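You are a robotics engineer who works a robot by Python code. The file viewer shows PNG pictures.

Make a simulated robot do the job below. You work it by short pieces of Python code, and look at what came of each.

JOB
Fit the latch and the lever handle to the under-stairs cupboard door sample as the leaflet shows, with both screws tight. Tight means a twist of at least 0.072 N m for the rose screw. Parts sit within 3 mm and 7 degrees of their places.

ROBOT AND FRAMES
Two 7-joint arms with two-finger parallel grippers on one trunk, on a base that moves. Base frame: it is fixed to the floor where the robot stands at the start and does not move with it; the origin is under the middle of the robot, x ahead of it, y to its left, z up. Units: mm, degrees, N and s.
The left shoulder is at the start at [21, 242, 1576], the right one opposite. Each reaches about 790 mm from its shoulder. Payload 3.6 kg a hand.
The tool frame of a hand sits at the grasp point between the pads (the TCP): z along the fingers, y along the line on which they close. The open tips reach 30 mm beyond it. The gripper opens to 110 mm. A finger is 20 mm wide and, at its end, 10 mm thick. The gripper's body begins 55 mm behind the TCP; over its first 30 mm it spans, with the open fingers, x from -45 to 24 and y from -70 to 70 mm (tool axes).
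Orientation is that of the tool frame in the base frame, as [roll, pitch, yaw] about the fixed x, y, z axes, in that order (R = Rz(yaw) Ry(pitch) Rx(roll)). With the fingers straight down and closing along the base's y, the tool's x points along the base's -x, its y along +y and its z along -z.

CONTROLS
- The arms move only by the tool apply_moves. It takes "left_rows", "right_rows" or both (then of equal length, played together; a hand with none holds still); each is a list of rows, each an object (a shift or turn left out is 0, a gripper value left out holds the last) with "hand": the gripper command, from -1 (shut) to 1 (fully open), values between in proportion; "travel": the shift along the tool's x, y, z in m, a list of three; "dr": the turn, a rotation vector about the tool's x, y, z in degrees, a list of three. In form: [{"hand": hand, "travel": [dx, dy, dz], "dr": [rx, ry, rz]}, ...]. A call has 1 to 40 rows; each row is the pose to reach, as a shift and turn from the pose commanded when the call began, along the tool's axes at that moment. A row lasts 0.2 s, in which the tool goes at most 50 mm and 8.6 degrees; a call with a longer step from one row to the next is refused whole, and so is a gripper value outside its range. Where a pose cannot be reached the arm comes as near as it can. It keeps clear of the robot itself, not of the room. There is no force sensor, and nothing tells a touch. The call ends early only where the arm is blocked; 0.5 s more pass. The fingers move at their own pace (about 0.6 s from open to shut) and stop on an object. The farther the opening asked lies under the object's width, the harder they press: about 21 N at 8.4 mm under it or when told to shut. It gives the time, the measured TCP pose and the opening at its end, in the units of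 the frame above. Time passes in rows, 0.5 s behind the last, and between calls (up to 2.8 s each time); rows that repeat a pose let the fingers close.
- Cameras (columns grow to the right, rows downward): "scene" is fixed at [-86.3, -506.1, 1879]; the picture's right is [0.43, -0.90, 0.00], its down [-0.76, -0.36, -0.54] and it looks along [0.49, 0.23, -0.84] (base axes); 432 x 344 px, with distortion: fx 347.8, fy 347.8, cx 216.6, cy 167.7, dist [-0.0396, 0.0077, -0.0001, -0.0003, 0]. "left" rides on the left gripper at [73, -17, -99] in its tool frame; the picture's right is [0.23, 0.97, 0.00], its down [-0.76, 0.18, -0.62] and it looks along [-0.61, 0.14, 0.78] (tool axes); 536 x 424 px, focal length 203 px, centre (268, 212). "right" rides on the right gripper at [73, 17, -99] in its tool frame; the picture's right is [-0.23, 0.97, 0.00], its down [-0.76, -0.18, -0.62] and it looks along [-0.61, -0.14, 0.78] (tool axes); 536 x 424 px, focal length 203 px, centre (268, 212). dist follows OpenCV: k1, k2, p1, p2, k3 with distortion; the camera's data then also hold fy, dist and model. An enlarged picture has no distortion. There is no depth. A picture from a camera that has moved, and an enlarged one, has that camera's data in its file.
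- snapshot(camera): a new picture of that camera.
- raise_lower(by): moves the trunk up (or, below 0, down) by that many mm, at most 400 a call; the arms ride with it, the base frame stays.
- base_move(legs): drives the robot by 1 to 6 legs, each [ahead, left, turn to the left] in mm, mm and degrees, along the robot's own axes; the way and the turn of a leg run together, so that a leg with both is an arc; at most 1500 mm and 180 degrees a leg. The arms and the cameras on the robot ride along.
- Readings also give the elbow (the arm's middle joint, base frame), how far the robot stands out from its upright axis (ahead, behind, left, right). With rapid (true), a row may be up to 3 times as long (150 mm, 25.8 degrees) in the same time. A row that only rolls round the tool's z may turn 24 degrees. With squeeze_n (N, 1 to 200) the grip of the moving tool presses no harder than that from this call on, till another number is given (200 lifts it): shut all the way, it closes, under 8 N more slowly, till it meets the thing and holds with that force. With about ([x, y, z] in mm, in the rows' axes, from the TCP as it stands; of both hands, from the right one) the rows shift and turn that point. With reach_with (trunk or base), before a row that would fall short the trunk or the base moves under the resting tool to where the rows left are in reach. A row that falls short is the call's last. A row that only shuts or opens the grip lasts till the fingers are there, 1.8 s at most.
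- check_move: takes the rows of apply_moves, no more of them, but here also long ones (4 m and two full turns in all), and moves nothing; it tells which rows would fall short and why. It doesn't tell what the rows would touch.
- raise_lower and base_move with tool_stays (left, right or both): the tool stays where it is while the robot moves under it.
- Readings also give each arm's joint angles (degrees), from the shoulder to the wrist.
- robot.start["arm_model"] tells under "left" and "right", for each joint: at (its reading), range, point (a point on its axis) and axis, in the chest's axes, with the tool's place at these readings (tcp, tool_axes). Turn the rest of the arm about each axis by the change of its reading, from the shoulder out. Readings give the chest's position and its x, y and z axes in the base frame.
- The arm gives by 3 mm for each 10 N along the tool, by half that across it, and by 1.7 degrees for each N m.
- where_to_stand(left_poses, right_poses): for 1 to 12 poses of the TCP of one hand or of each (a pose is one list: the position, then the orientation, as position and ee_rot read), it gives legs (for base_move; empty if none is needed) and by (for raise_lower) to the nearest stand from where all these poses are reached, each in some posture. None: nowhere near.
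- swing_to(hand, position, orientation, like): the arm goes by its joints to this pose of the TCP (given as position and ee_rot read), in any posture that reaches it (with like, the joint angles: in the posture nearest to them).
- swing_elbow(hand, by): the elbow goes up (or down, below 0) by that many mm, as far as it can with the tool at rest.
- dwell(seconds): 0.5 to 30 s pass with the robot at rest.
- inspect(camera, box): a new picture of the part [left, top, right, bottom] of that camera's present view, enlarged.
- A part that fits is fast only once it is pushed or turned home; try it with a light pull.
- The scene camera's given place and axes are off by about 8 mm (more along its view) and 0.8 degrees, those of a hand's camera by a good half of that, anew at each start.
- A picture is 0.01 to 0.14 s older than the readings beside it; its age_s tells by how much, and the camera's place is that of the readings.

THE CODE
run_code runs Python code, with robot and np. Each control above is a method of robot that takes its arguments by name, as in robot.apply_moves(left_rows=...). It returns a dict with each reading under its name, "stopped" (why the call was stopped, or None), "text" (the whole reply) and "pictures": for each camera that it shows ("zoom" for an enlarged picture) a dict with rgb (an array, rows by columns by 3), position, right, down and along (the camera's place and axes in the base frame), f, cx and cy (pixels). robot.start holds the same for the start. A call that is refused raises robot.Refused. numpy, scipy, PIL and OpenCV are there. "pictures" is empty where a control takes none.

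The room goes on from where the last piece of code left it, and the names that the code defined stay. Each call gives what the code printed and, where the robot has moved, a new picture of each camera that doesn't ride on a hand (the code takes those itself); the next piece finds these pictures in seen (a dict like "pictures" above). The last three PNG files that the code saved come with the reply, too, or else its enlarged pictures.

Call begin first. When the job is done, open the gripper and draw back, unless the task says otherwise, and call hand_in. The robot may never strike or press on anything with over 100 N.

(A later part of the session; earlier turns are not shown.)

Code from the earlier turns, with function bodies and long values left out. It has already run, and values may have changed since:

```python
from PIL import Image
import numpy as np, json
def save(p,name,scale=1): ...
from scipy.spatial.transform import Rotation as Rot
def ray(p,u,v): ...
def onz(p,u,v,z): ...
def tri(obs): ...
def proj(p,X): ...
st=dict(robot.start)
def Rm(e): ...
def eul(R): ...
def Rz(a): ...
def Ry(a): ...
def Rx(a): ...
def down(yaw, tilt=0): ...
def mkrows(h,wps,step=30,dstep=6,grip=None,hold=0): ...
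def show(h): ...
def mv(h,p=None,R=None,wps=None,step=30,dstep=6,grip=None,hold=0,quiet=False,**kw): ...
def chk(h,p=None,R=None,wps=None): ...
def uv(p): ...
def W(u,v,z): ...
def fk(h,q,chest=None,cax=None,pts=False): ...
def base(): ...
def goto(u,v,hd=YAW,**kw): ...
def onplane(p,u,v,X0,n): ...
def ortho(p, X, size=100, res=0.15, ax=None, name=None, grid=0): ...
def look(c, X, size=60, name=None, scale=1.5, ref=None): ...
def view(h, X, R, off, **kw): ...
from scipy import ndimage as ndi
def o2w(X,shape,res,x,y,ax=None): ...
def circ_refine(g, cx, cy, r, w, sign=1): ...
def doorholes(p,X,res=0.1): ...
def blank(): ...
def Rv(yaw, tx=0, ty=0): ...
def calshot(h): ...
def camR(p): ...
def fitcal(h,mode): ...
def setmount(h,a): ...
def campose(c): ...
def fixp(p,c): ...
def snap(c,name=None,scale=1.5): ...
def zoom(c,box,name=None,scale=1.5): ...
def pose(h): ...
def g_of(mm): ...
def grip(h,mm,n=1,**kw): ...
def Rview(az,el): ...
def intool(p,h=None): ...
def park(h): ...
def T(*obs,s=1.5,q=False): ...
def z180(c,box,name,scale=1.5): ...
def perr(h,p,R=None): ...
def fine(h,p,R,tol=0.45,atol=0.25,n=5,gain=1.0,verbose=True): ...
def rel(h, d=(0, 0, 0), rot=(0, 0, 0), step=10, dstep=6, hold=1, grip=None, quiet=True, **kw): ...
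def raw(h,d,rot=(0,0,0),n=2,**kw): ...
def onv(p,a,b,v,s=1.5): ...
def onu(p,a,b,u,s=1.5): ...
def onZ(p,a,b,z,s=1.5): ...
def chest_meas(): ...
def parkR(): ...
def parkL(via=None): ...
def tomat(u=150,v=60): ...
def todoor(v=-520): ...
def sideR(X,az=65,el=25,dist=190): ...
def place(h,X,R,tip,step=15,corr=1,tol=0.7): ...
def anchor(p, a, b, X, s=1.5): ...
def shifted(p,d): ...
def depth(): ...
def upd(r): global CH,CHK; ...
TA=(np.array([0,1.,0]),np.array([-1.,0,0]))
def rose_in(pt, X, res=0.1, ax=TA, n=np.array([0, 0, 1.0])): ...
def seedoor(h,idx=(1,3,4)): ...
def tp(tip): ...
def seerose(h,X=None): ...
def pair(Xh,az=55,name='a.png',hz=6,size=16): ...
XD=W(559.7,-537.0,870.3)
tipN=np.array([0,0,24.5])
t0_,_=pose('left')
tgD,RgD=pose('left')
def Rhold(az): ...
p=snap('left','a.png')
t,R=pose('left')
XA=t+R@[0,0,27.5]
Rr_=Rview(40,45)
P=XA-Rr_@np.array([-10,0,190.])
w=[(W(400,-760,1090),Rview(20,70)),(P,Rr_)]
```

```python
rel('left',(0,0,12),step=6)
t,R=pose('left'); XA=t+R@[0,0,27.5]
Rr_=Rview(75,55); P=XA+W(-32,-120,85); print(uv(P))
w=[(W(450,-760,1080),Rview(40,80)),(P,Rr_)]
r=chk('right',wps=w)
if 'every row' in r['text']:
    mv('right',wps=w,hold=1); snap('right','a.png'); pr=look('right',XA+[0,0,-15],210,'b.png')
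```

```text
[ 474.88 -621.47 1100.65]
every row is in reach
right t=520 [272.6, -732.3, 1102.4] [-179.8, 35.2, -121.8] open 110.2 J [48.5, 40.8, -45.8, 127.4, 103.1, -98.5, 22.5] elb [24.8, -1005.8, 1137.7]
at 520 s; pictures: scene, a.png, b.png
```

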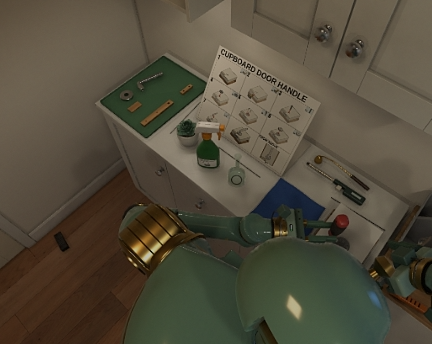

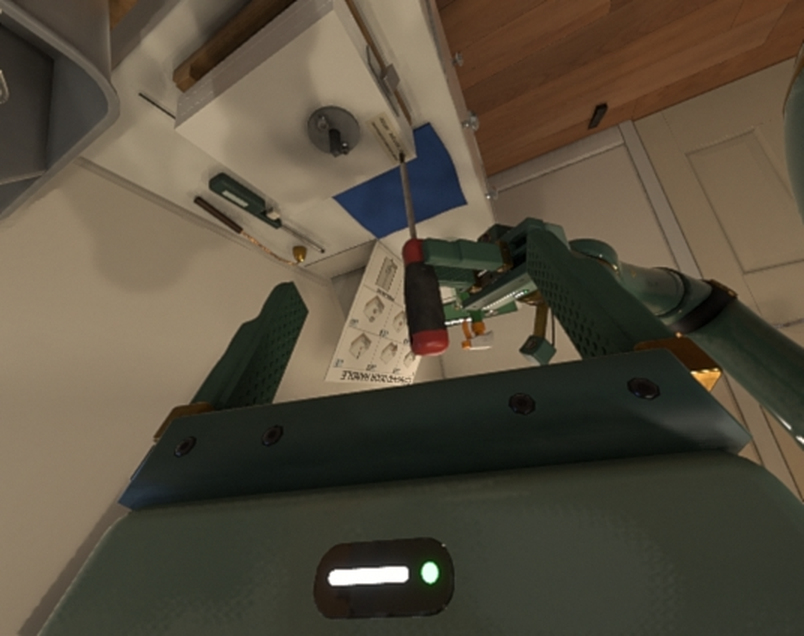

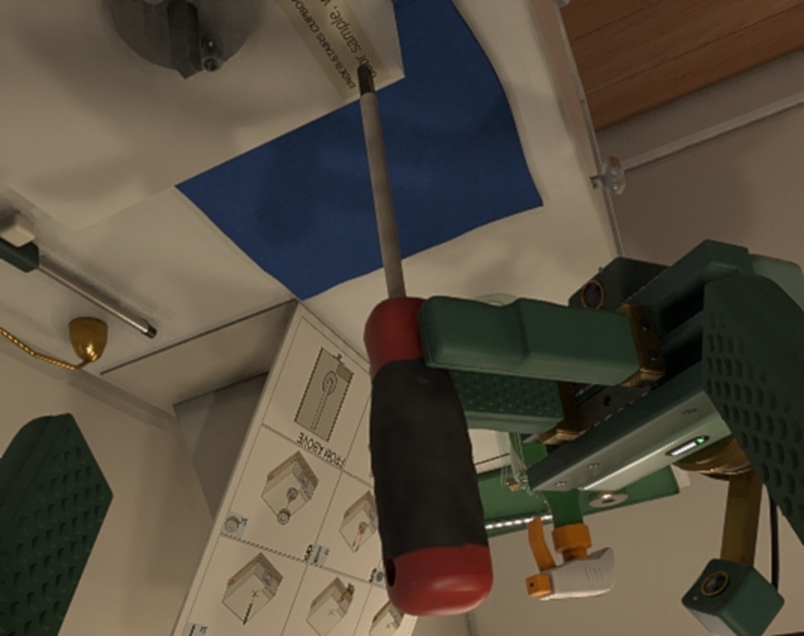

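```python
prt=intool(pr,'left'); plt_=intool(snap('left'))
for a,b in [(363,65),(369,98),(397,296),(424,450),(437.5,554)]: print(onplane(prt,a/1.5,b/1.5,[0,0,0],[0,1,0]))
t,R=pose('left')
pe=look('left',t+R@[70,0,27.5],60); 
Image.fromarray(ortho(plt_,np.array([20,0,27.5]),(60,160),0.25,ax=TA,grid=5)).save('a.png')
ortho(intool(pe),np.array([65,0,27.5]),(60,60),0.1,ax=TA,grid=5,name='b.png');
```

```text
[-120.86    0.     27.26]
[-105.9     0.     26.84]
[-23.69   0.    27.59]
[31.44  0.   26.21]
[65.27  0.   27.01]
at 520 s; pictures: a.png, b.png
```

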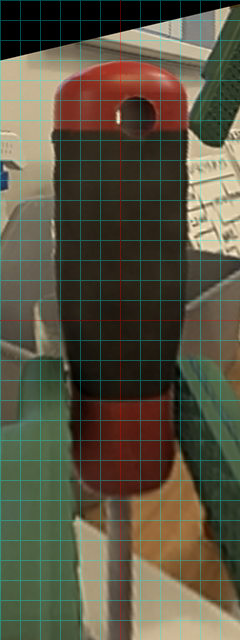

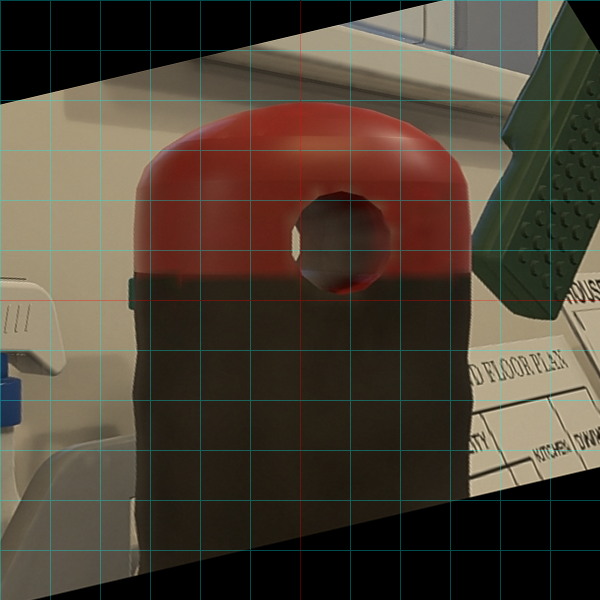

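```python
t,R=pose('left'); XT=t+R@[84.7,0.2,27.1]; print(uv(XT))
Rh=Rv(130)
w=[(XT+W(-10,-110,50),Rv(110)),(XT+W(0,-45,50),Rh)]
r=chk('right',wps=w)
if 'every row' in r['text']:
    mv('right',wps=w,hold=1,grip=g_of(70)); 
    view('right',XT,Rh,[66,14,50],hold=1)
    snap('right','a.png'); pr=look('right',XT,50); ortho(pr,XT+[0,0,-15],60,0.1,name='b.png',grid=5)
    print(uv(pose('right')[0]))
```

```text
[ 506.69 -500.74 1100.46]
every row is in reach
right t=523 [325.7, -670.4, 1149.3] [179.6, 0.2, -67.1] open 69.8 J [84.1, 12.8, -71.3, 98.0, 135.3, -137.7, 3.6] elb [179.6, -903.3, 1255.7]
right t=524 [326.7, -562.2, 1149.2] [-179.9, -0.1, -67.1] open 69.8 J [85.1, -4.8, -73.5, 87.6, 131.2, -136.0, 9.5] elb [210.2, -817.2, 1265.5]
[ 476.19 -441.65 1149.1 ]
at 524 s; pictures: scene, a.png, b.png
```

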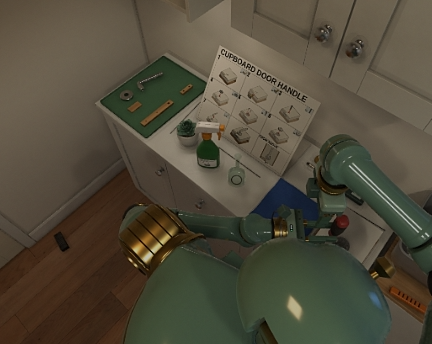

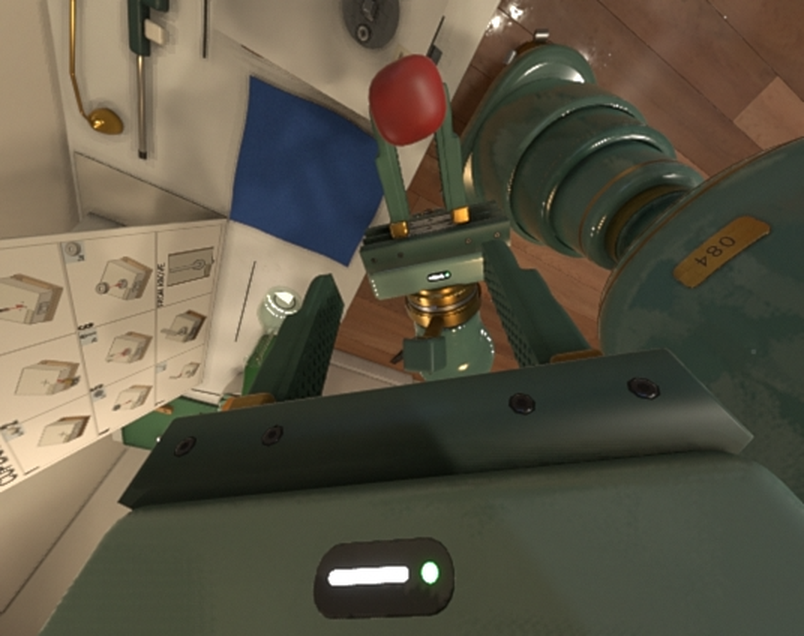

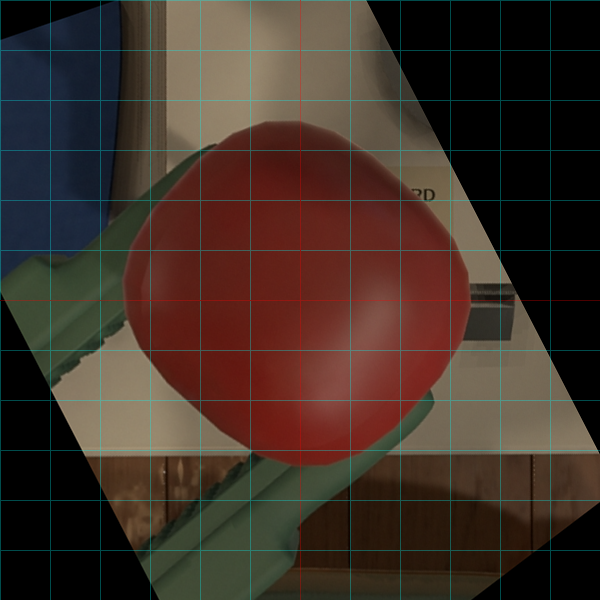

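```python
XT=XT+W(0.6,0.3,0); Rh=Rv(138)
mv('right',XT+[0,0,48],Rh,grip=g_of(50),hold=1,quiet=True)
place('right',XT+[0,0,-25],Rh,np.zeros(3),step=10,corr=2)
t,R=pose('right'); pr=look('right',t+R@[0,0,10],70,'a.png'); pl=look('left',t,70,'b.png'); show('right')
```

```text
tip err [0.05 0.26 0.48] rot err [0.09 0.01 0.35]
right t=529 [338.7, -626.4, 1076.5] [-179.9, 0.2, -58.5] open 50.3 J [72.5, 4.7, -71.2, 91.6, 118.9, -135.1, -9.1] elb [182.4, -859.6, 1192.9]
at 529 s; pictures: scene, a.png, b.png
```

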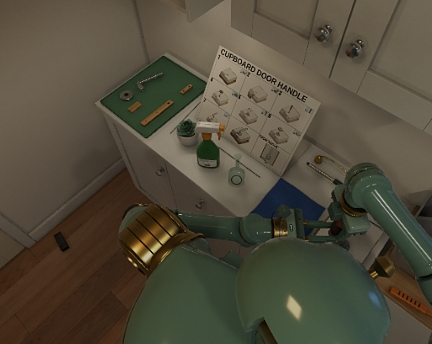

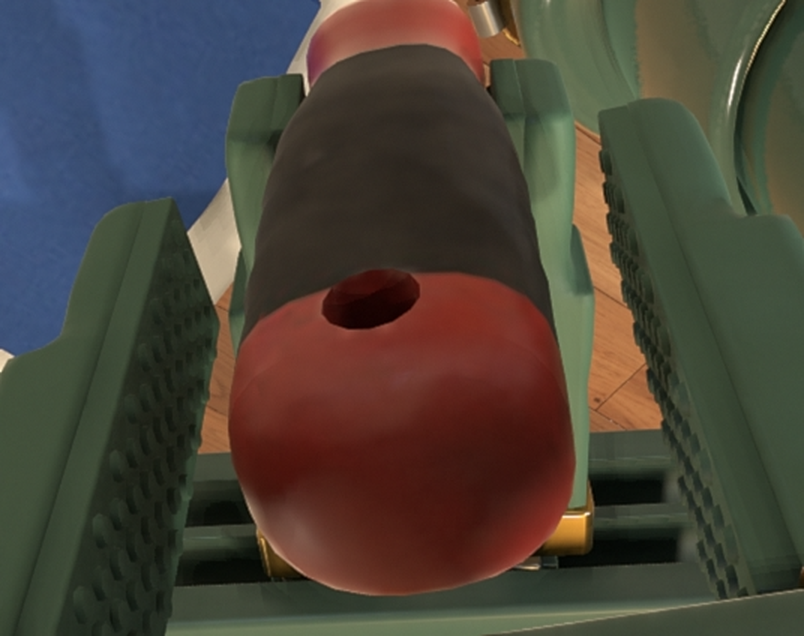

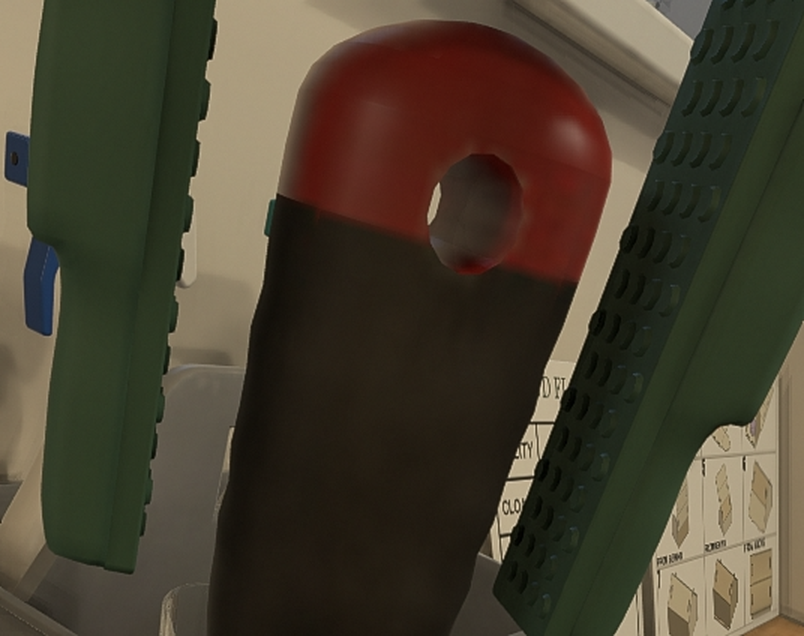

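```python
prt=intool(pr)
print([onplane(prt,a/1.5,b/1.5,[0,0,0],[1,0,0]) for a,b in [(243,340),(555,340),(262,220),(528,200)]])
HO_L=pose('left'); HO_R=pose('right')
grip('right',38); grip('right',0)
grip('left',60)
t,R=pose('left'); mv('left',t-R@np.array([0,0,75.]),R,step=15,hold=1)
t,R=pose('right'); pr=look('right',t+R@[0,0,60],100,'a.png'); snap('left','b.png');
```

```text
[array([  0.  , -18.08,  11.  ]), array([ 0.  , 16.  ,  0.84]), array([  0.  , -17.94,  37.57]), array([ 0.  , 16.11, 29.68])]
right opening 37.9
right opening 31.7
left opening 60.1
left t=533 [297.0, -534.5, 1017.2] [48.2, -89.8, 65.1] open 60.1 J [-14.9, 36.5, -25.3, 124.1, -66.8, 11.9, -97.2] elb [53.8, -127.6, 1047.4]
at 533 s; pictures: scene, a.png, b.png
```

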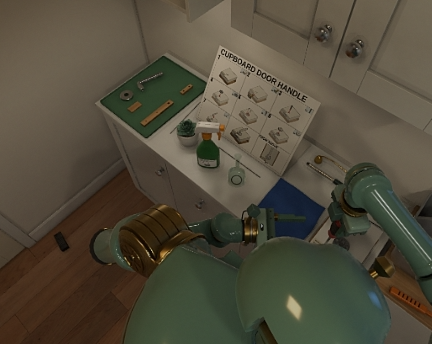

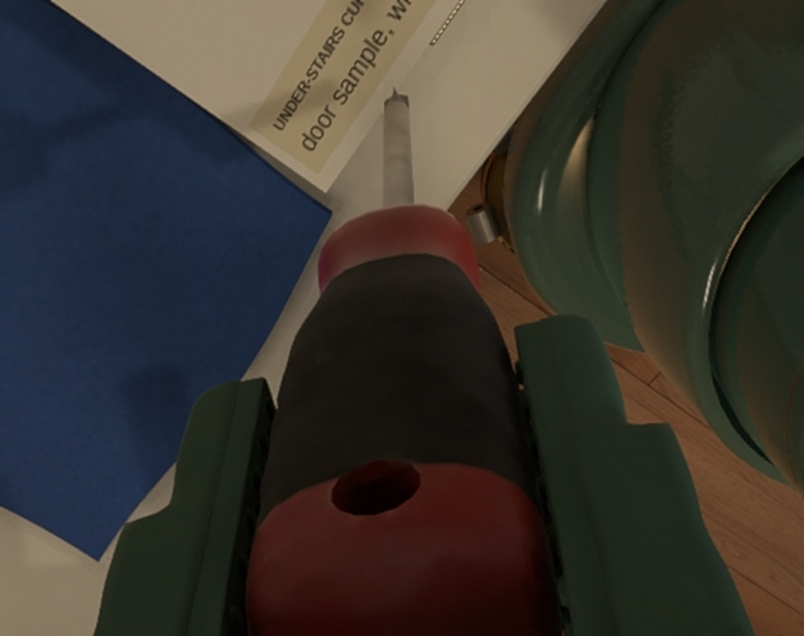

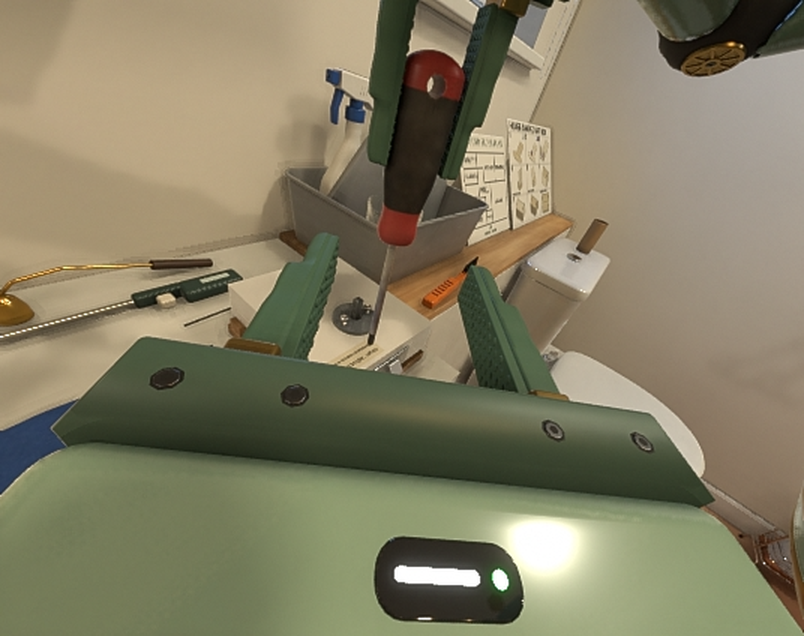

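```python
tipD=np.array([0,0,180.6])
place('right',XD+W(-5,0,50),Rv(138),tipD,corr=0)
Rl=Rhold(-40); Pl=XD+W(-74,62,32)
w=[(W(430,-420,940),Rhold(-45)),(Pl,Rl)]
r=chk('left',wps=w)
if 'every row' in r['text']:
    mv('left',wps=w,grip=1,step=15,hold=1)
    snap('left','a.png'); pl=look('left',XD+[0,0,28],60,'b.png')
    t,R=pose('right'); pr=look('right',t+R@tipD,40,'c.png')
```

```text
tip err [-0.5   0.16  2.41] rot err [-0.15 -0.18 -0.13]
every row is in reach
left t=537 [328.1, -596.2, 901.5] [-174.9, -89.7, -62.3] open 109.8 J [-12.4, 6.0, -18.4, 94.8, -65.8, 26.5, -129.4] elb [4.0, -266.2, 993.4]
at 537 s; pictures: scene, a.png, b.png, c.png
```

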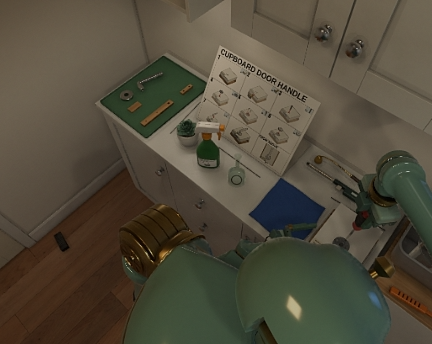

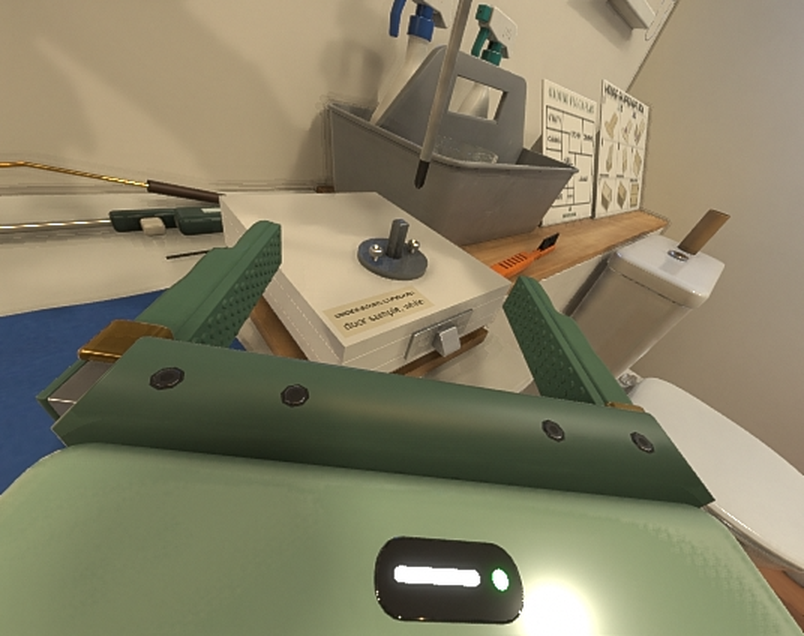

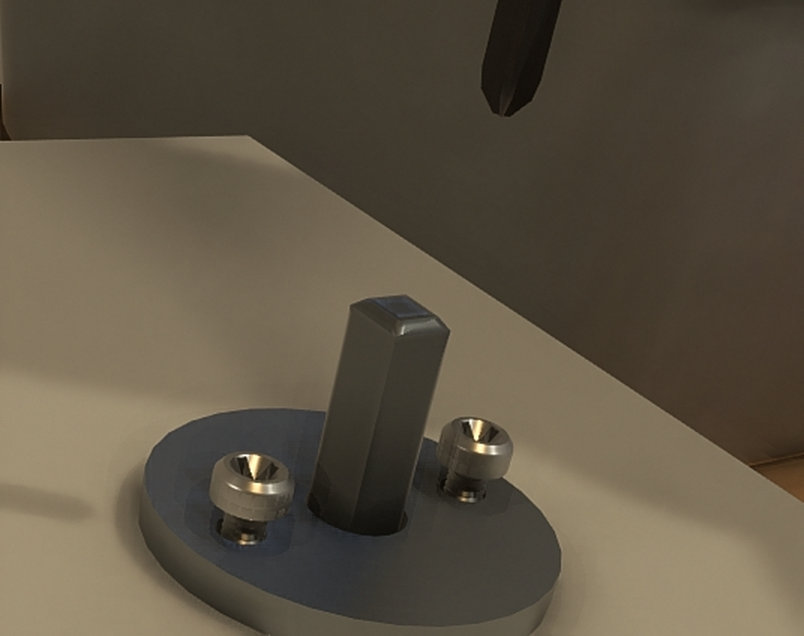

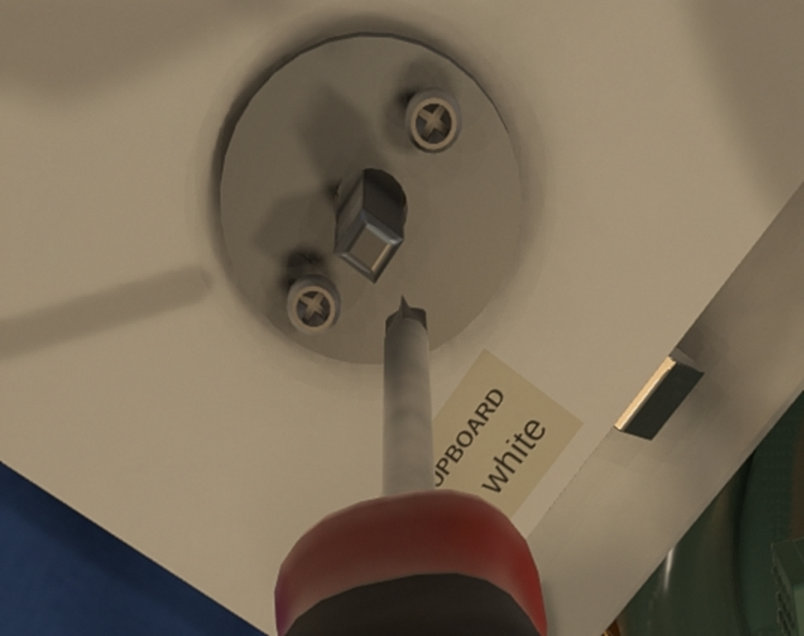

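```python
print('screws'); sL=T((pl,255,466),(pr,313,305)); sR=T((pl,481,429),(pr,432,123))
def vplane(p,X):
    d=np.array(X)-p['position']; d[2]=0; d/=np.linalg.norm(d)
    return (np.cross(d,[0,0,1.]),np.array([0,0,-1.]))
def rollrows(h,ang,pivot,axis,step=20,dz=0,hold=1):
    # turn by ang about the tool-frame axis through the tool-frame pivot
    n=max(1,int(np.ceil(abs(ang)/step))); rows=[]
    for i in range(1,n+1):
        rv=np.array(axis)/np.linalg.norm(axis)*ang*i/n; Rr=Rot.from_rotvec(np.radians(rv)).as_matrix()
        tr=np.array(pivot)-Rr@np.array(pivot)+np.array(axis)*dz*i/n
        rows.append({'travel':[float(x)/1000 for x in tr],'dr':[float(x) for x in rv]})
    return rows+[rows[-1]]*hold
XC=XD+W(40,14,8)
place('right',XC+[0,0,42],Rv(138),tipD,corr=0); place('right',XC,Rv(138),tipD,step=10,corr=0)
RUN=[]
for a in [0,-90,90,90,90,-135]:
    if a: upd(robot.apply_moves(right_rows=rollrows('right',a,[0,0,0],[0,0,1.])))
    t,R=pose('right'); p=look('left',XC+[0,0,15],50); RUN.append((t,R,p)); print(uv(t),st['right_joint angles'])
Image.fromarray(np.hstack([ortho(p,t+R@(tipD-[0,0,10]),(14,28),0.06,ax=vplane(p,XC),grid=2) for t,R,p in RUN])).save('a.png')
```

```text
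screws
[ 560.89 -521.19  882.25] [0.33, 0.33]
[ 560.49 -554.84  882.69] [0.68, 0.68]
tip err [-0.21 -0.96 -3.18] rot err [-0.22  0.18  0.28]
tip err [0.59 0.13 0.45] rot err [ 0.1  -0.17 -0.13]
[ 599.76 -523.2  1059.35] [70.5, 0.1, -61.7, 68.7, 105.8, -132.8, -32.3]
[ 600.26 -522.03 1062.44] [66.7, -2.8, -53.9, 68.4, 103.5, -141.2, -119.8]
[ 600.2  -522.09 1059.45] [72.0, 0.6, -64.1, 68.2, 106.8, -130.1, -33.4]
chest jump [0.17 0.09 2.11]
[ 600.15 -522.56 1060.95] [78.1, 3.0, -74.7, 68.3, 110.9, -119.7, 53.3]
[ 600.27 -523.15 1060.94] [85.9, 4.2, -87.5, 68.1, 116.8, -107.9, 138.8]
chest jump [ 0.63  0.04 -3.72]
[ 600.8  -522.59 1060.66] [76.2, 2.1, -70.6, 68.1, 109.8, -124.2, 10.2]
at 548 s; pictures: scene, a.png
```

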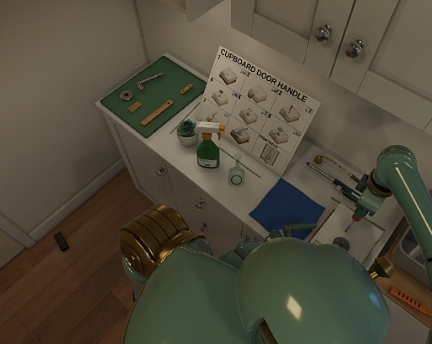

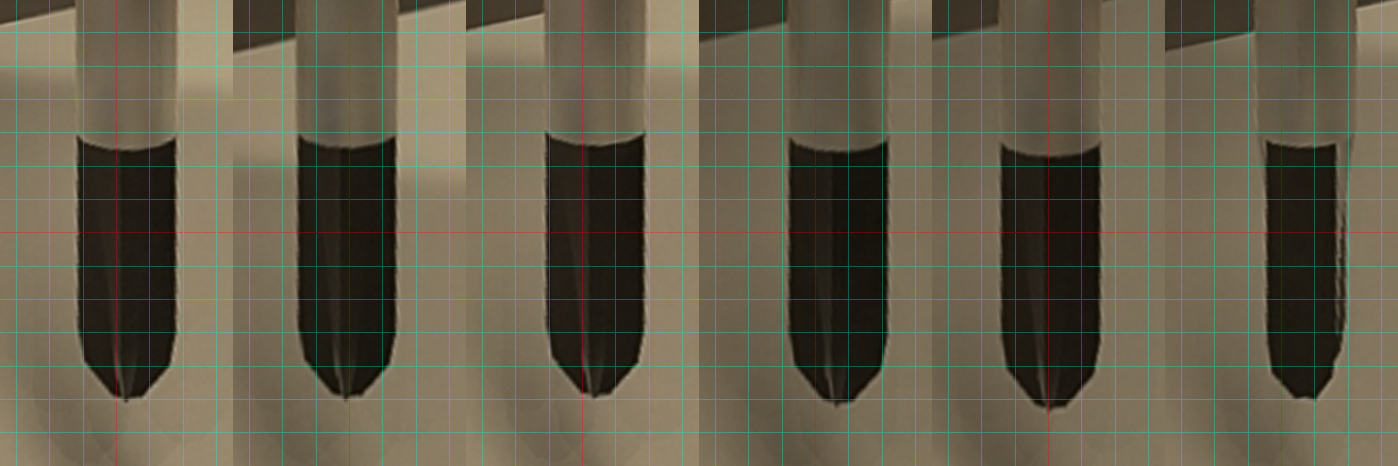

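```python
tipD=np.array([0.8,0.2,180.6]); axD=np.array([0.8,0.2,180.6]); axD/=np.linalg.norm(axD)
XD=W(560.6,-537.9,870.3); HL=XD+W(0,17,5); HR=XD+W(0,-17,5)
def yawof(h='right'):
    t,R=pose(h); x=uv(-R[:,0]); y=np.degrees(np.arctan2(x[1],x[0])); j=st[h+'_joint angles'][6]
    guess=106-j
    return y+360*np.round((guess-y)/360)
def rollto(y,dz=0,step=20,**kw):
    a=yawof()-y
    return upd(robot.apply_moves(right_rows=rollrows('right',a,tipD,axD,step=step,dz=dz),**kw))
def shot(H,name='a.png',top=7.5):
    pl=look('left',H+[0,0,8],30); pr=look('right',H+[0,0,8],30)
    a=ortho(pl,H+[0,0,7],(18,22),0.04,ax=vplane(pl,H),grid=2)
    b=ortho(pr,H+[0,0,top],(22,22),0.04,grid=2)
    im=np.hstack([a,b])
    if name: Image.fromarray(im).save(name)
    return pl,pr,im
t,R=pose('right'); mv('right',t+[0,0,32],R,quiet=True)
rollto(182); print(yawof())
place('right',HL+W(0,3,35),Rv(182),tipD,corr=0)
place('right',HL+[0,0,11],Rv(182),tipD,step=6,corr=1)
pl,pr,_=shot(HL)
```

```text
181.7787207698375
chest jump [ 0.6  -0.43  1.97]
tip err [ 0.45 -1.87  1.22] rot err [-0.1  -0.09  0.14]
tip err [0.25 1.79 0.39] rot err [-0.04 -0.04  0.14]
at 554 s; pictures: scene, a.png
```

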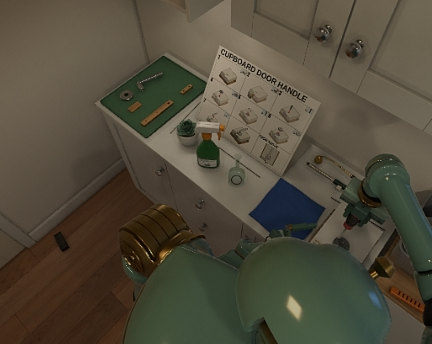

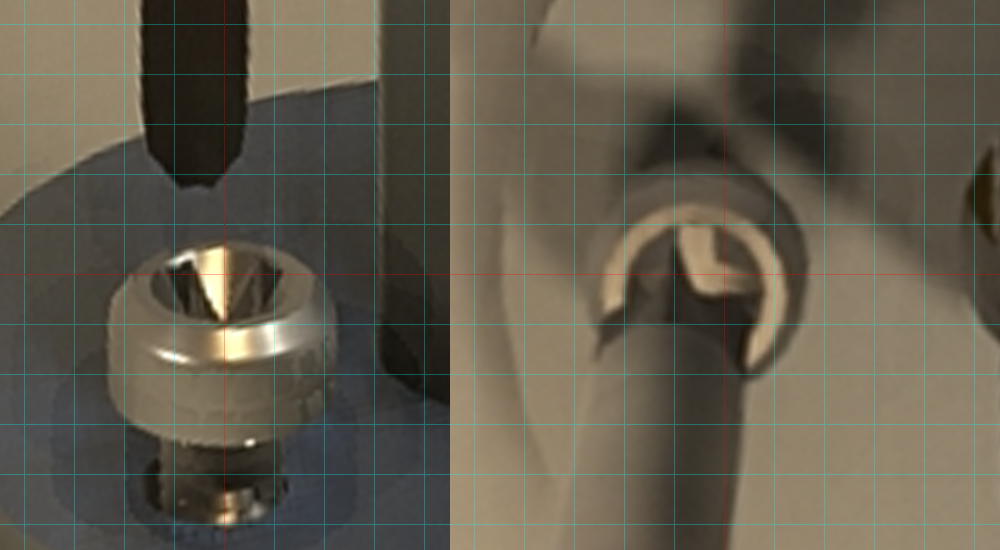

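```python
def tpD(H):
    t,R=pose('right'); return uv(t+R@tipD-H)
raw('right',(-1.0,-0.5,-3)); print(tpD(HL))
ims=[shot(HL,None)[2][:,:450]]
for i in range(3):
    raw('right',(0,0,-2)); print(tpD(HL),st['right_position']); ims.append(shot(HL,None)[2][:,:450])
Image.fromarray(np.hstack(ims)).resize((1440,440)).save('a.png')
```

```text
[-0.52  0.98  8.84]
[-0.43  0.82  6.56] [382.9, -660.2, 1063.2]
[-0.42  0.97  4.9 ] [382.5, -660.6, 1061.3]
[-0.3   0.36  4.13] [383.0, -660.5, 1061.0]
at 556 s; pictures: scene, a.png
```

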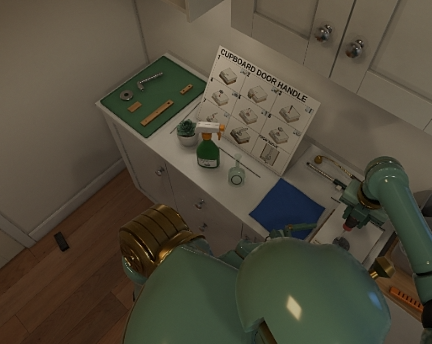

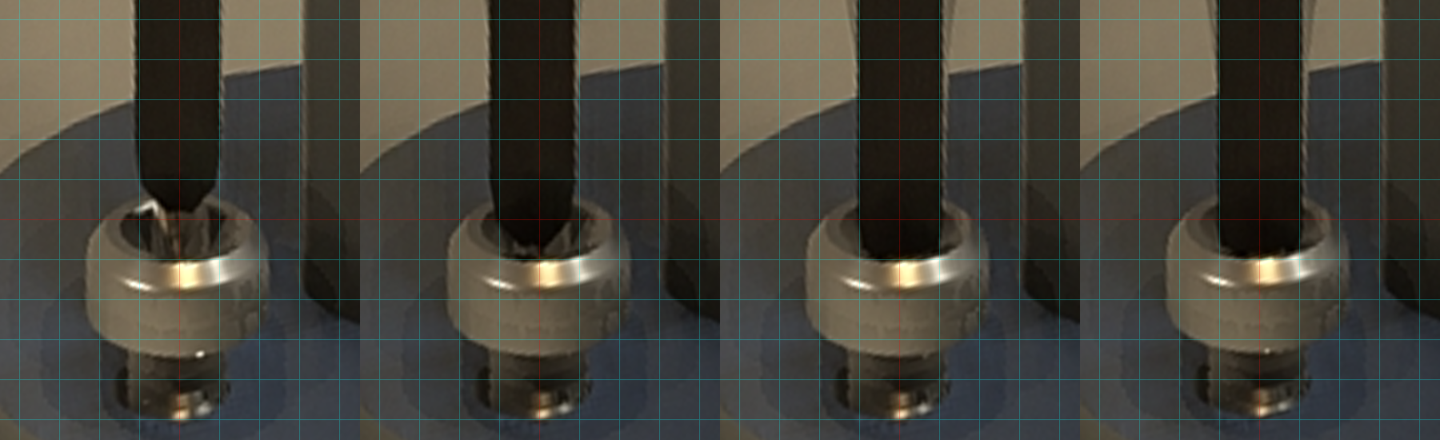

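```python
raw('right',(0,0,-1))
ims=[]
for y in (137,92,47,2):
    rollto(y,dz=0.1,step=15); print(yawof(),tpD(HL)); ims.append(shot(HL,None)[2][:,:450])
Image.fromarray(np.hstack(ims)).resize((1440,440)).save('a.png')
```

```text
137.1297128398588 [-0.78  0.43  5.05]
91.62102788259914 [-0.45  0.47  3.95]
47.00571160865621 [0.58 0.64 4.35]
1.9359305667218814 [-0.23  0.48  3.97]
at 562 s; pictures: scene, a.png
```

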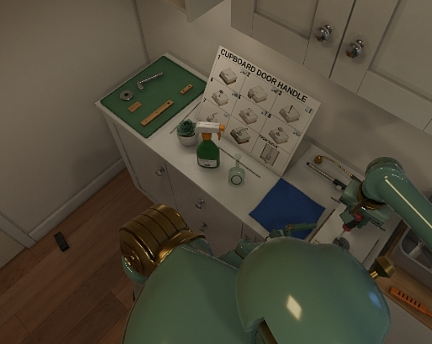

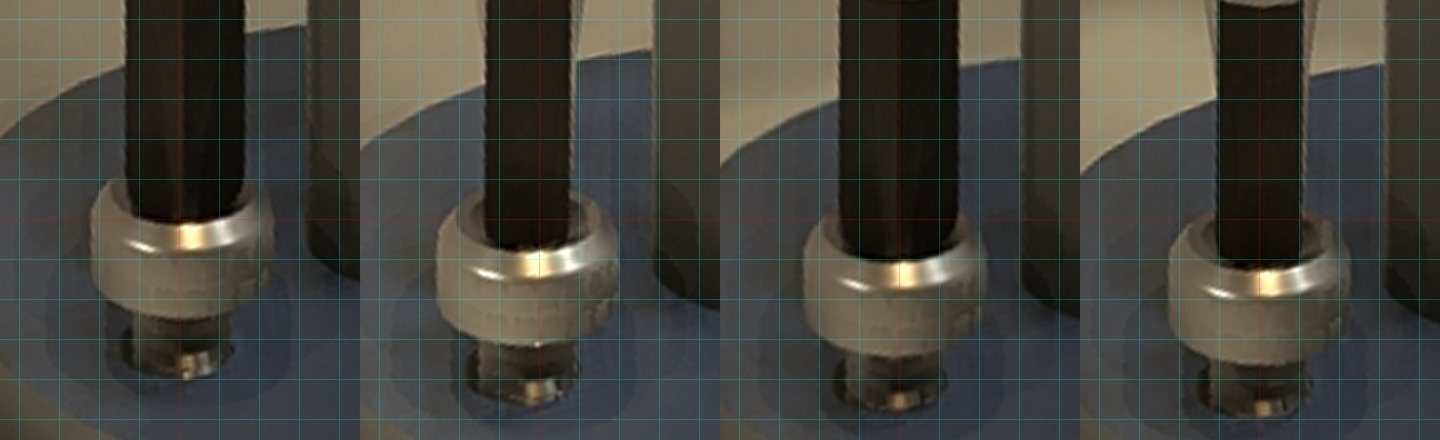

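```python
rollto(-58,dz=0.15,step=15); print(yawof(),tpD(HL),st['right_joint angles'])
rel('right',(0,0,12),step=3); print(tpD(HL))
rollto(215,step=22); print(yawof(),tpD(HL),st['right_joint angles'])
pl,pr,_=shot(HL,top=7)
```

```text
-58.112508965924675 [-0.08  1.39  3.6 ] [91.5, 7.3, -96.4, 81.1, 119.1, -100.1, 161.6]
[-2.19 -0.23 12.74]
214.80900068781608 [-1.2   1.32 14.42] [69.3, 3.0, -63.3, 80.8, 114.1, -139.7, -95.5]
at 567 s; pictures: scene, a.png
```

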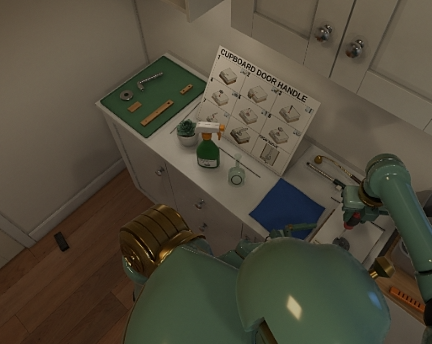

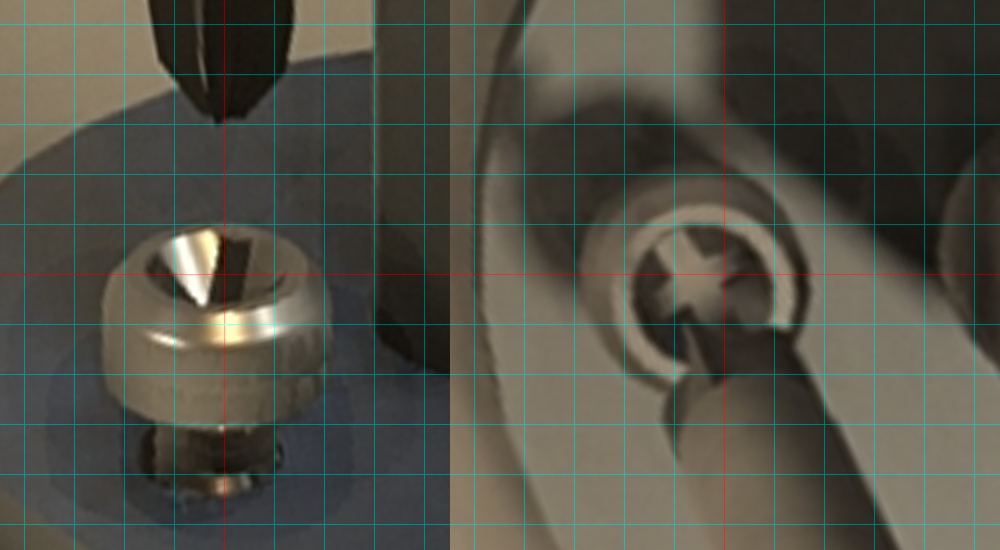

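```python
def ring(pr,X):
    res=0.05; im=ortho(pr,X,20,res); g=ndi.gaussian_filter(im.astype(float).mean(2),1.5)
    yy,xx=np.mgrid[-90:91,-90:91]*res; rr=np.hypot(xx,yy)
    # ring: bright band 2.9..3.6 against both neighbours; use the median over angles (part is hidden)
    th=np.linspace(0,2*np.pi,48,endpoint=False); best=None; c=(im.shape[0]-1)/2
    offs=np.arange(-80,81,2.)
    OX,OY=np.meshgrid(offs,offs)
    def samp(r): return ndi.map_coordinates(g,[c+OY[...,None]+np.sin(th)*r/res,c+OX[...,None]+np.cos(th)*r/res],order=1)
    a,b,d=samp(3.25),samp(2.45),samp(4.05)
    s=np.clip((a-d)/(a+d+20),-0.15,0.15)+np.clip((a-b)/(a+b+20),-0.15,0.15); s=s.mean(-1)
    i,j=np.unravel_index(s.argmax(),s.shape)
    P=o2w(X,im.shape,res,c+offs[j],c+offs[i])
    # phase of the cross
    th2=np.radians(np.arange(0,360,3.)); v=np.mean([ndi.map_coordinates(g,[c+offs[i]-np.cos(th2)*r/res,c+offs[j]-np.sin(th2)*r/res],order=1) for r in(1.6,2.0)],0)
    z=(v*np.exp(4j*th2)).mean()
    return P,s.max(),np.degrees(np.angle(z))/4%90
def engage(H,top,pre=2.5):
    pr=look('right',H+[0,0,8],30); P,s,ph=ring(pr,H+[0,0,top]); t,R=pose('right'); e=uv(t+R@tipD-P)
    print(' ring',uv(P-H),round(s,3),'phase',round(ph,1),'tip-head',e)
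    assert s>0.08 and np.abs(e[:2]).max()<5
    raw('right',(-e[0],-e[1],2.0-e[2]))
    pr=look('right',H+[0,0,8],30); t,R=pose('right'); P2,s2,_=ring(pr,H+[0,0,top]); e=uv(t+R@tipD-(P2 if s2>0.08 else P)); print(' tip-head',e,round(s2,3))
    raw('right',(-e[0]*0.7,-e[1]*0.7,-e[2]-1.5))
    raw('right',(0,0,-1.5-pre)); print(' seated',tpD(H))
def stroke(H,top,yend=-58,yback=215,pre=2.5,mid=True):
    engage(H,top,pre); ims=[shot(H,None)[2][:,:450]]
    rollto(yend,dz=0.5,step=15); print(' end',round(yawof(),1),tpD(H)); ims.append(shot(H,None)[2][:,:450])
    rel('right',(0,0,pre+10),step=3); rollto(yback,step=22)
    ims.append(shot(H,None)[2]); return np.hstack(ims)
def strip(rows,name='a.png',k=0.7):
    im=Image.fromarray(np.vstack(rows)); im.resize((int(im.width*k),int(im.height*k)),Image.LANCZOS).save(name)
strip([stroke(HL,7.0)])
```

```text
ring [-0.6  1.   7. ] 0.214 phase 32.9 tip-head [-0.6   0.32  7.42]
 tip-head [ 0.07 -0.87  2.7 ] 0.169
 seated [0.94 1.29 5.33]
chest jump [ 0.21  0.29 -2.81]
 end -57.9 [-0.45  1.    2.67]
chest jump [-0.03  0.01  2.3 ]
at 577 s; pictures: scene, a.png
```

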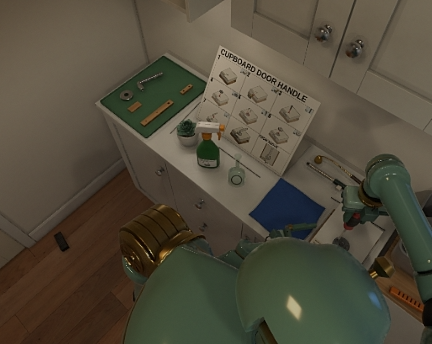

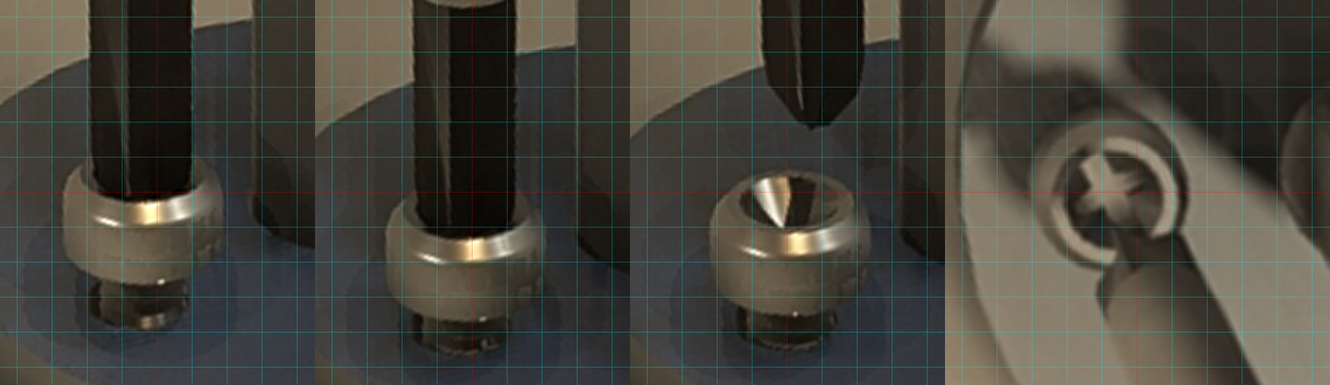

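```python
strip([stroke(HL,6.4),stroke(HL,5.8)])
```

```text
ring [-0.4  1.5  6.4] 0.206 phase 28.4 tip-head [-1.83 -0.75  5.51]
 tip-head [-0.38  0.72  1.54] 0.154
 seated [0.48 1.13 3.65]
 end -58.6 [0.33 0.41 2.26]
 ring [-0.5  0.8  5.8] 0.201 phase 21.3 tip-head [ 1.45 -0.48  7.36]
 tip-head [0.16 0.57 1.92] 0.139
 seated [-0.11  1.8   2.67]
 end -58.0 [-0.46  0.76  4.13]
chest jump [ 0.38 -0.44 -1.96]
chest jump [ 0.11 -0.18  2.06]
at 598 s; pictures: scene, a.png
```

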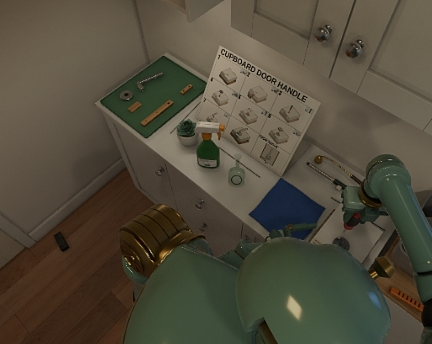

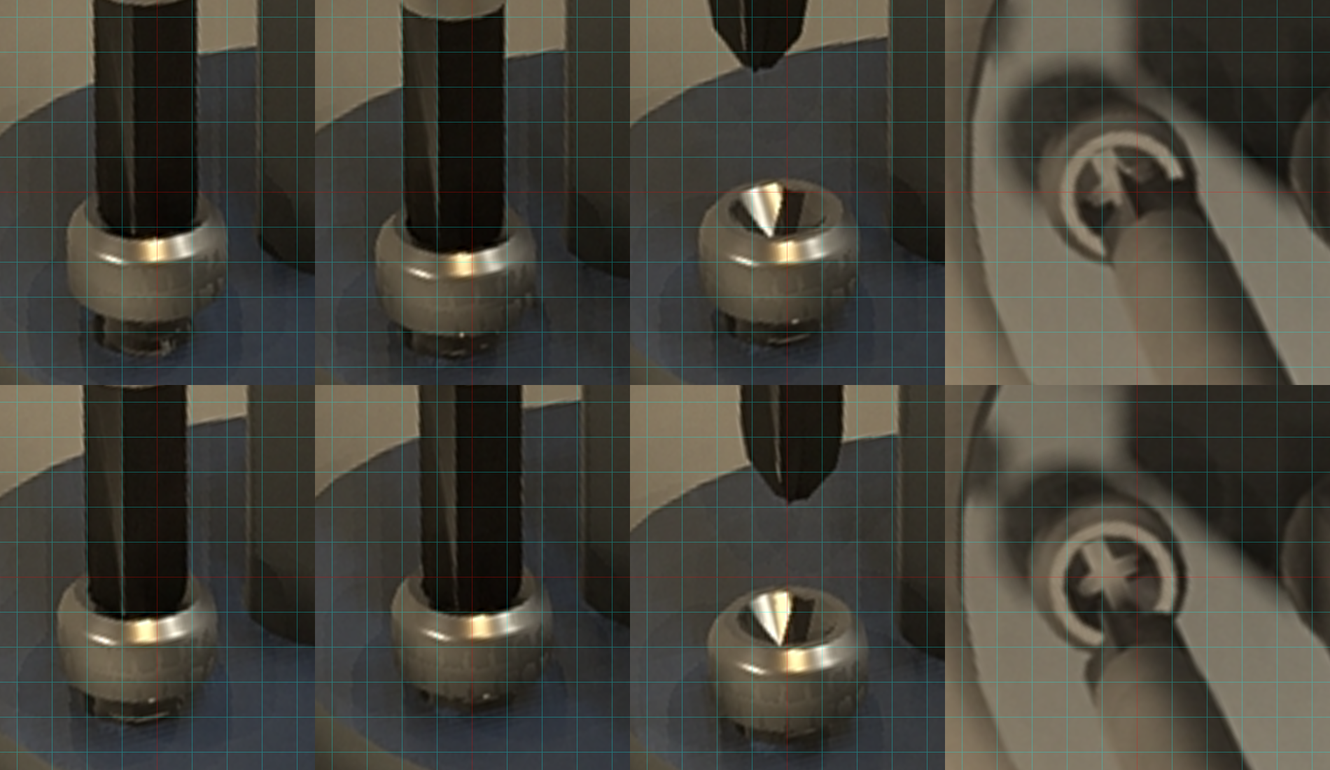

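```python
def phase(H,top):
    pr=look('right',H+[0,0,8],30); P,s,ph=ring(pr,H+[0,0,top]); return ph,s
def match(H,top):
    ph,s=phase(H,top); y=180+ph
    if y>262: y-=90
    if abs(y-yawof())>2: rollto(y,step=22)
    print('phase',round(ph,1),'yaw',round(yawof(),1))
match(HL,5.3)
strip([stroke(HL,5.3,yend=-58,yback=212)]); print(phase(HL,4.8))
```

```text
phase 29.4 yaw 209.4
 ring [-0.9  1.1  5.3] 0.225 phase 8.8 tip-head [-0.29  0.85  6.99]
 tip-head [-0.37  0.36  1.86] 0.139
 seated [-0.05  1.24  2.23]
 end -58.3 [-0.8   0.82  0.03]
(np.float64(25.181362731434454), np.float64(0.26489209456651613))
at 610 s; pictures: scene, a.png
```

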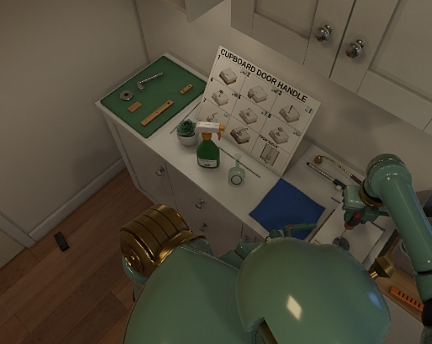

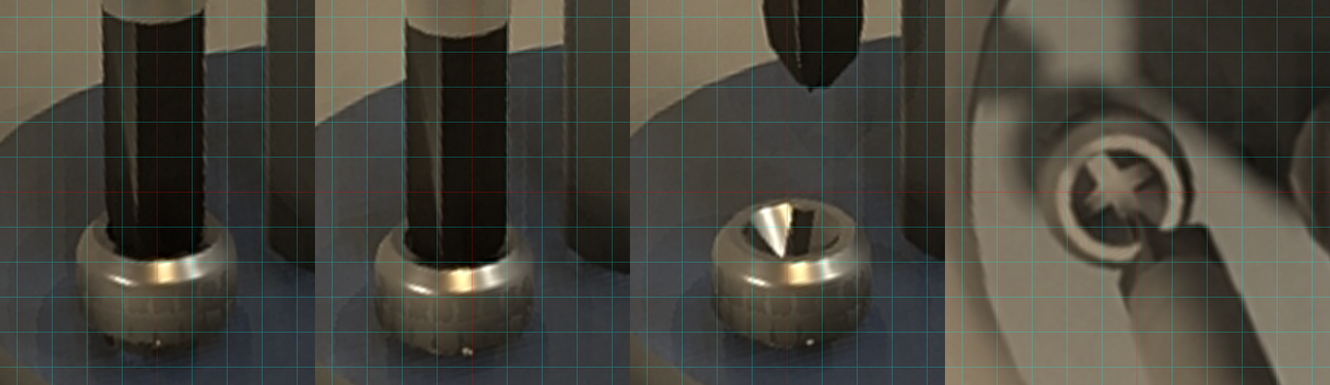

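```python
pl=look('left',XD+[0,0,8],50,'a.png')
ortho(pl,XD+[0,0,5],60,0.075,name='b.png',grid=5);
```

```text
at 610 s; pictures: a.png, b.png
```

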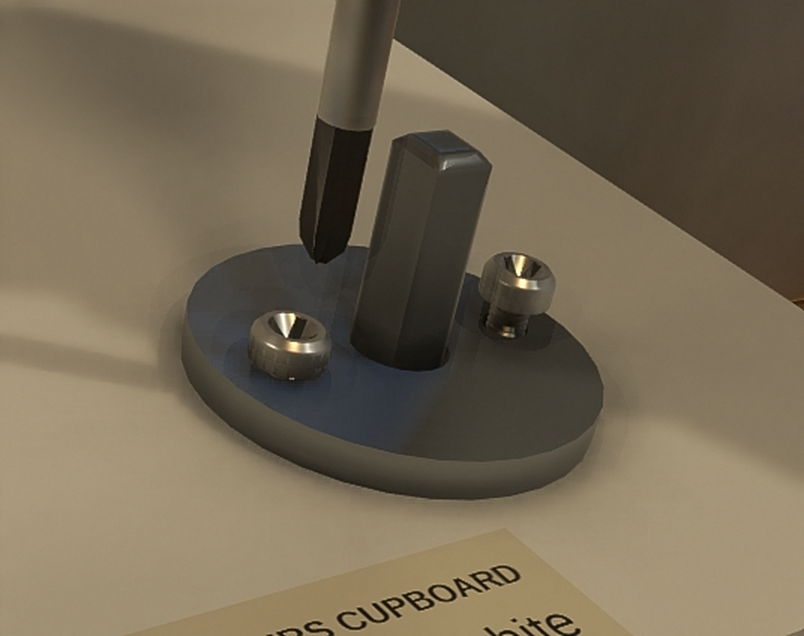

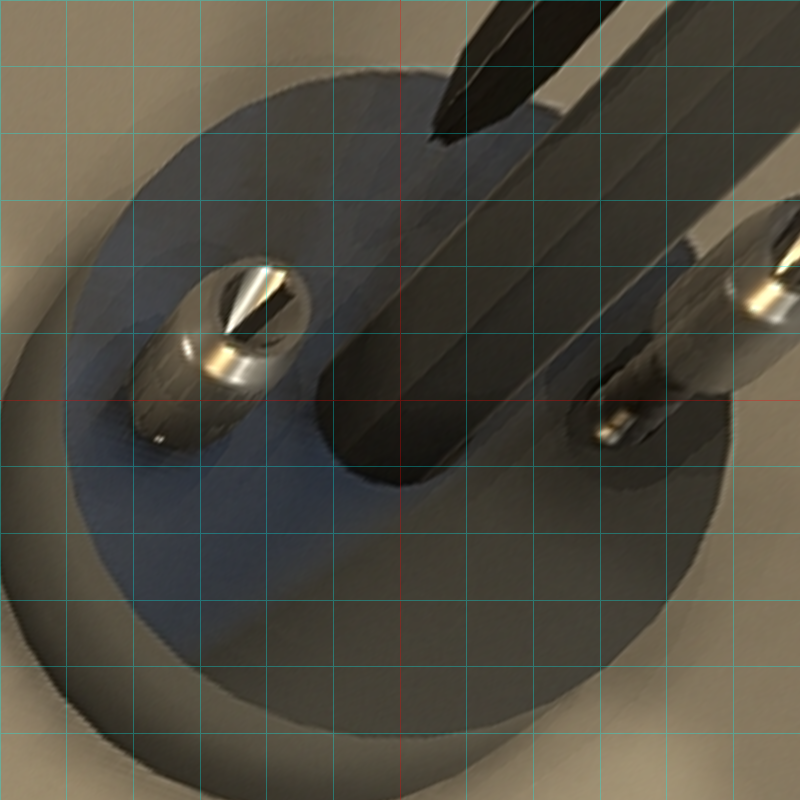

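```python
def steps(H,n,da=30,pics=True):
    y0=yawof(); cum=0; ims=[]
    for i in range(n):
        if yawof()-da<-66: break
        r=upd(robot.apply_moves(right_rows=rollrows('right',da,tipD,axD,step=10,dz=0.8*da/360))); cum+=da
        print(cum,'lag %.2f'%(yawof()-(y0-cum)),'open',st['right_opening'],'tip',tpD(H),'J7',st['right_joint angles'][6])
        if pics:
            pl=look('left',H+[0,0,8],30); ims.append(ortho(pl,H+[0,0,8],(12,22),0.06,ax=vplane(pl,H),grid=2))
        if r['stopped']: break
    return ims
def handle(name=None):
    t,R=pose('right'); p=look('right',t+R@[16,0,0],50); im=ortho(intool(p),np.array([16,0,5.]),(50,60),0.125,ax=(np.array([0,1.,0]),np.array([0,0,1.])),grid=5)
    if name: Image.fromarray(im).save(name)
    return im
h0=handle()
engage(HL,5.0)
ims=steps(HL,9); Image.fromarray(np.hstack(ims)).save('a.png')
Image.fromarray(np.hstack([h0,handle()])).save('b.png')
```

```text
ring [-0.8  1.   5. ] 0.264 phase 27.7 tip-head [-0.16 -1.41  8.15]
 tip-head [-0.64  0.21  2.38] 0.166
 seated [0.51 1.55 2.21]
30 lag 0.24 open 31.7 tip [1.81 1.37 2.51] J7 -67.1
60 lag 0.35 open 31.7 tip [ 1.47  1.01 -0.04] J7 -38.8
90 lag 0.24 open 31.7 tip [ 1.94 -0.38  0.17] J7 -10.7
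120 lag 0.59 open 31.7 tip [ 0.74 -0.4   1.94] J7 18.2
150 lag 0.29 open 31.7 tip [0.12 0.61 1.77] J7 46.2
180 lag 0.19 open 31.7 tip [0.6  0.22 0.42] J7 75.2
210 lag 0.23 open 31.7 tip [0.59 1.03 0.58] J7 103.5
240 lag 0.18 open 31.7 tip [0.97 0.66 0.39] J7 132.1
270 lag 0.31 open 31.7 tip [0.61 1.69 0.77] J7 159.2
at 621 s; pictures: scene, a.png, b.png
```

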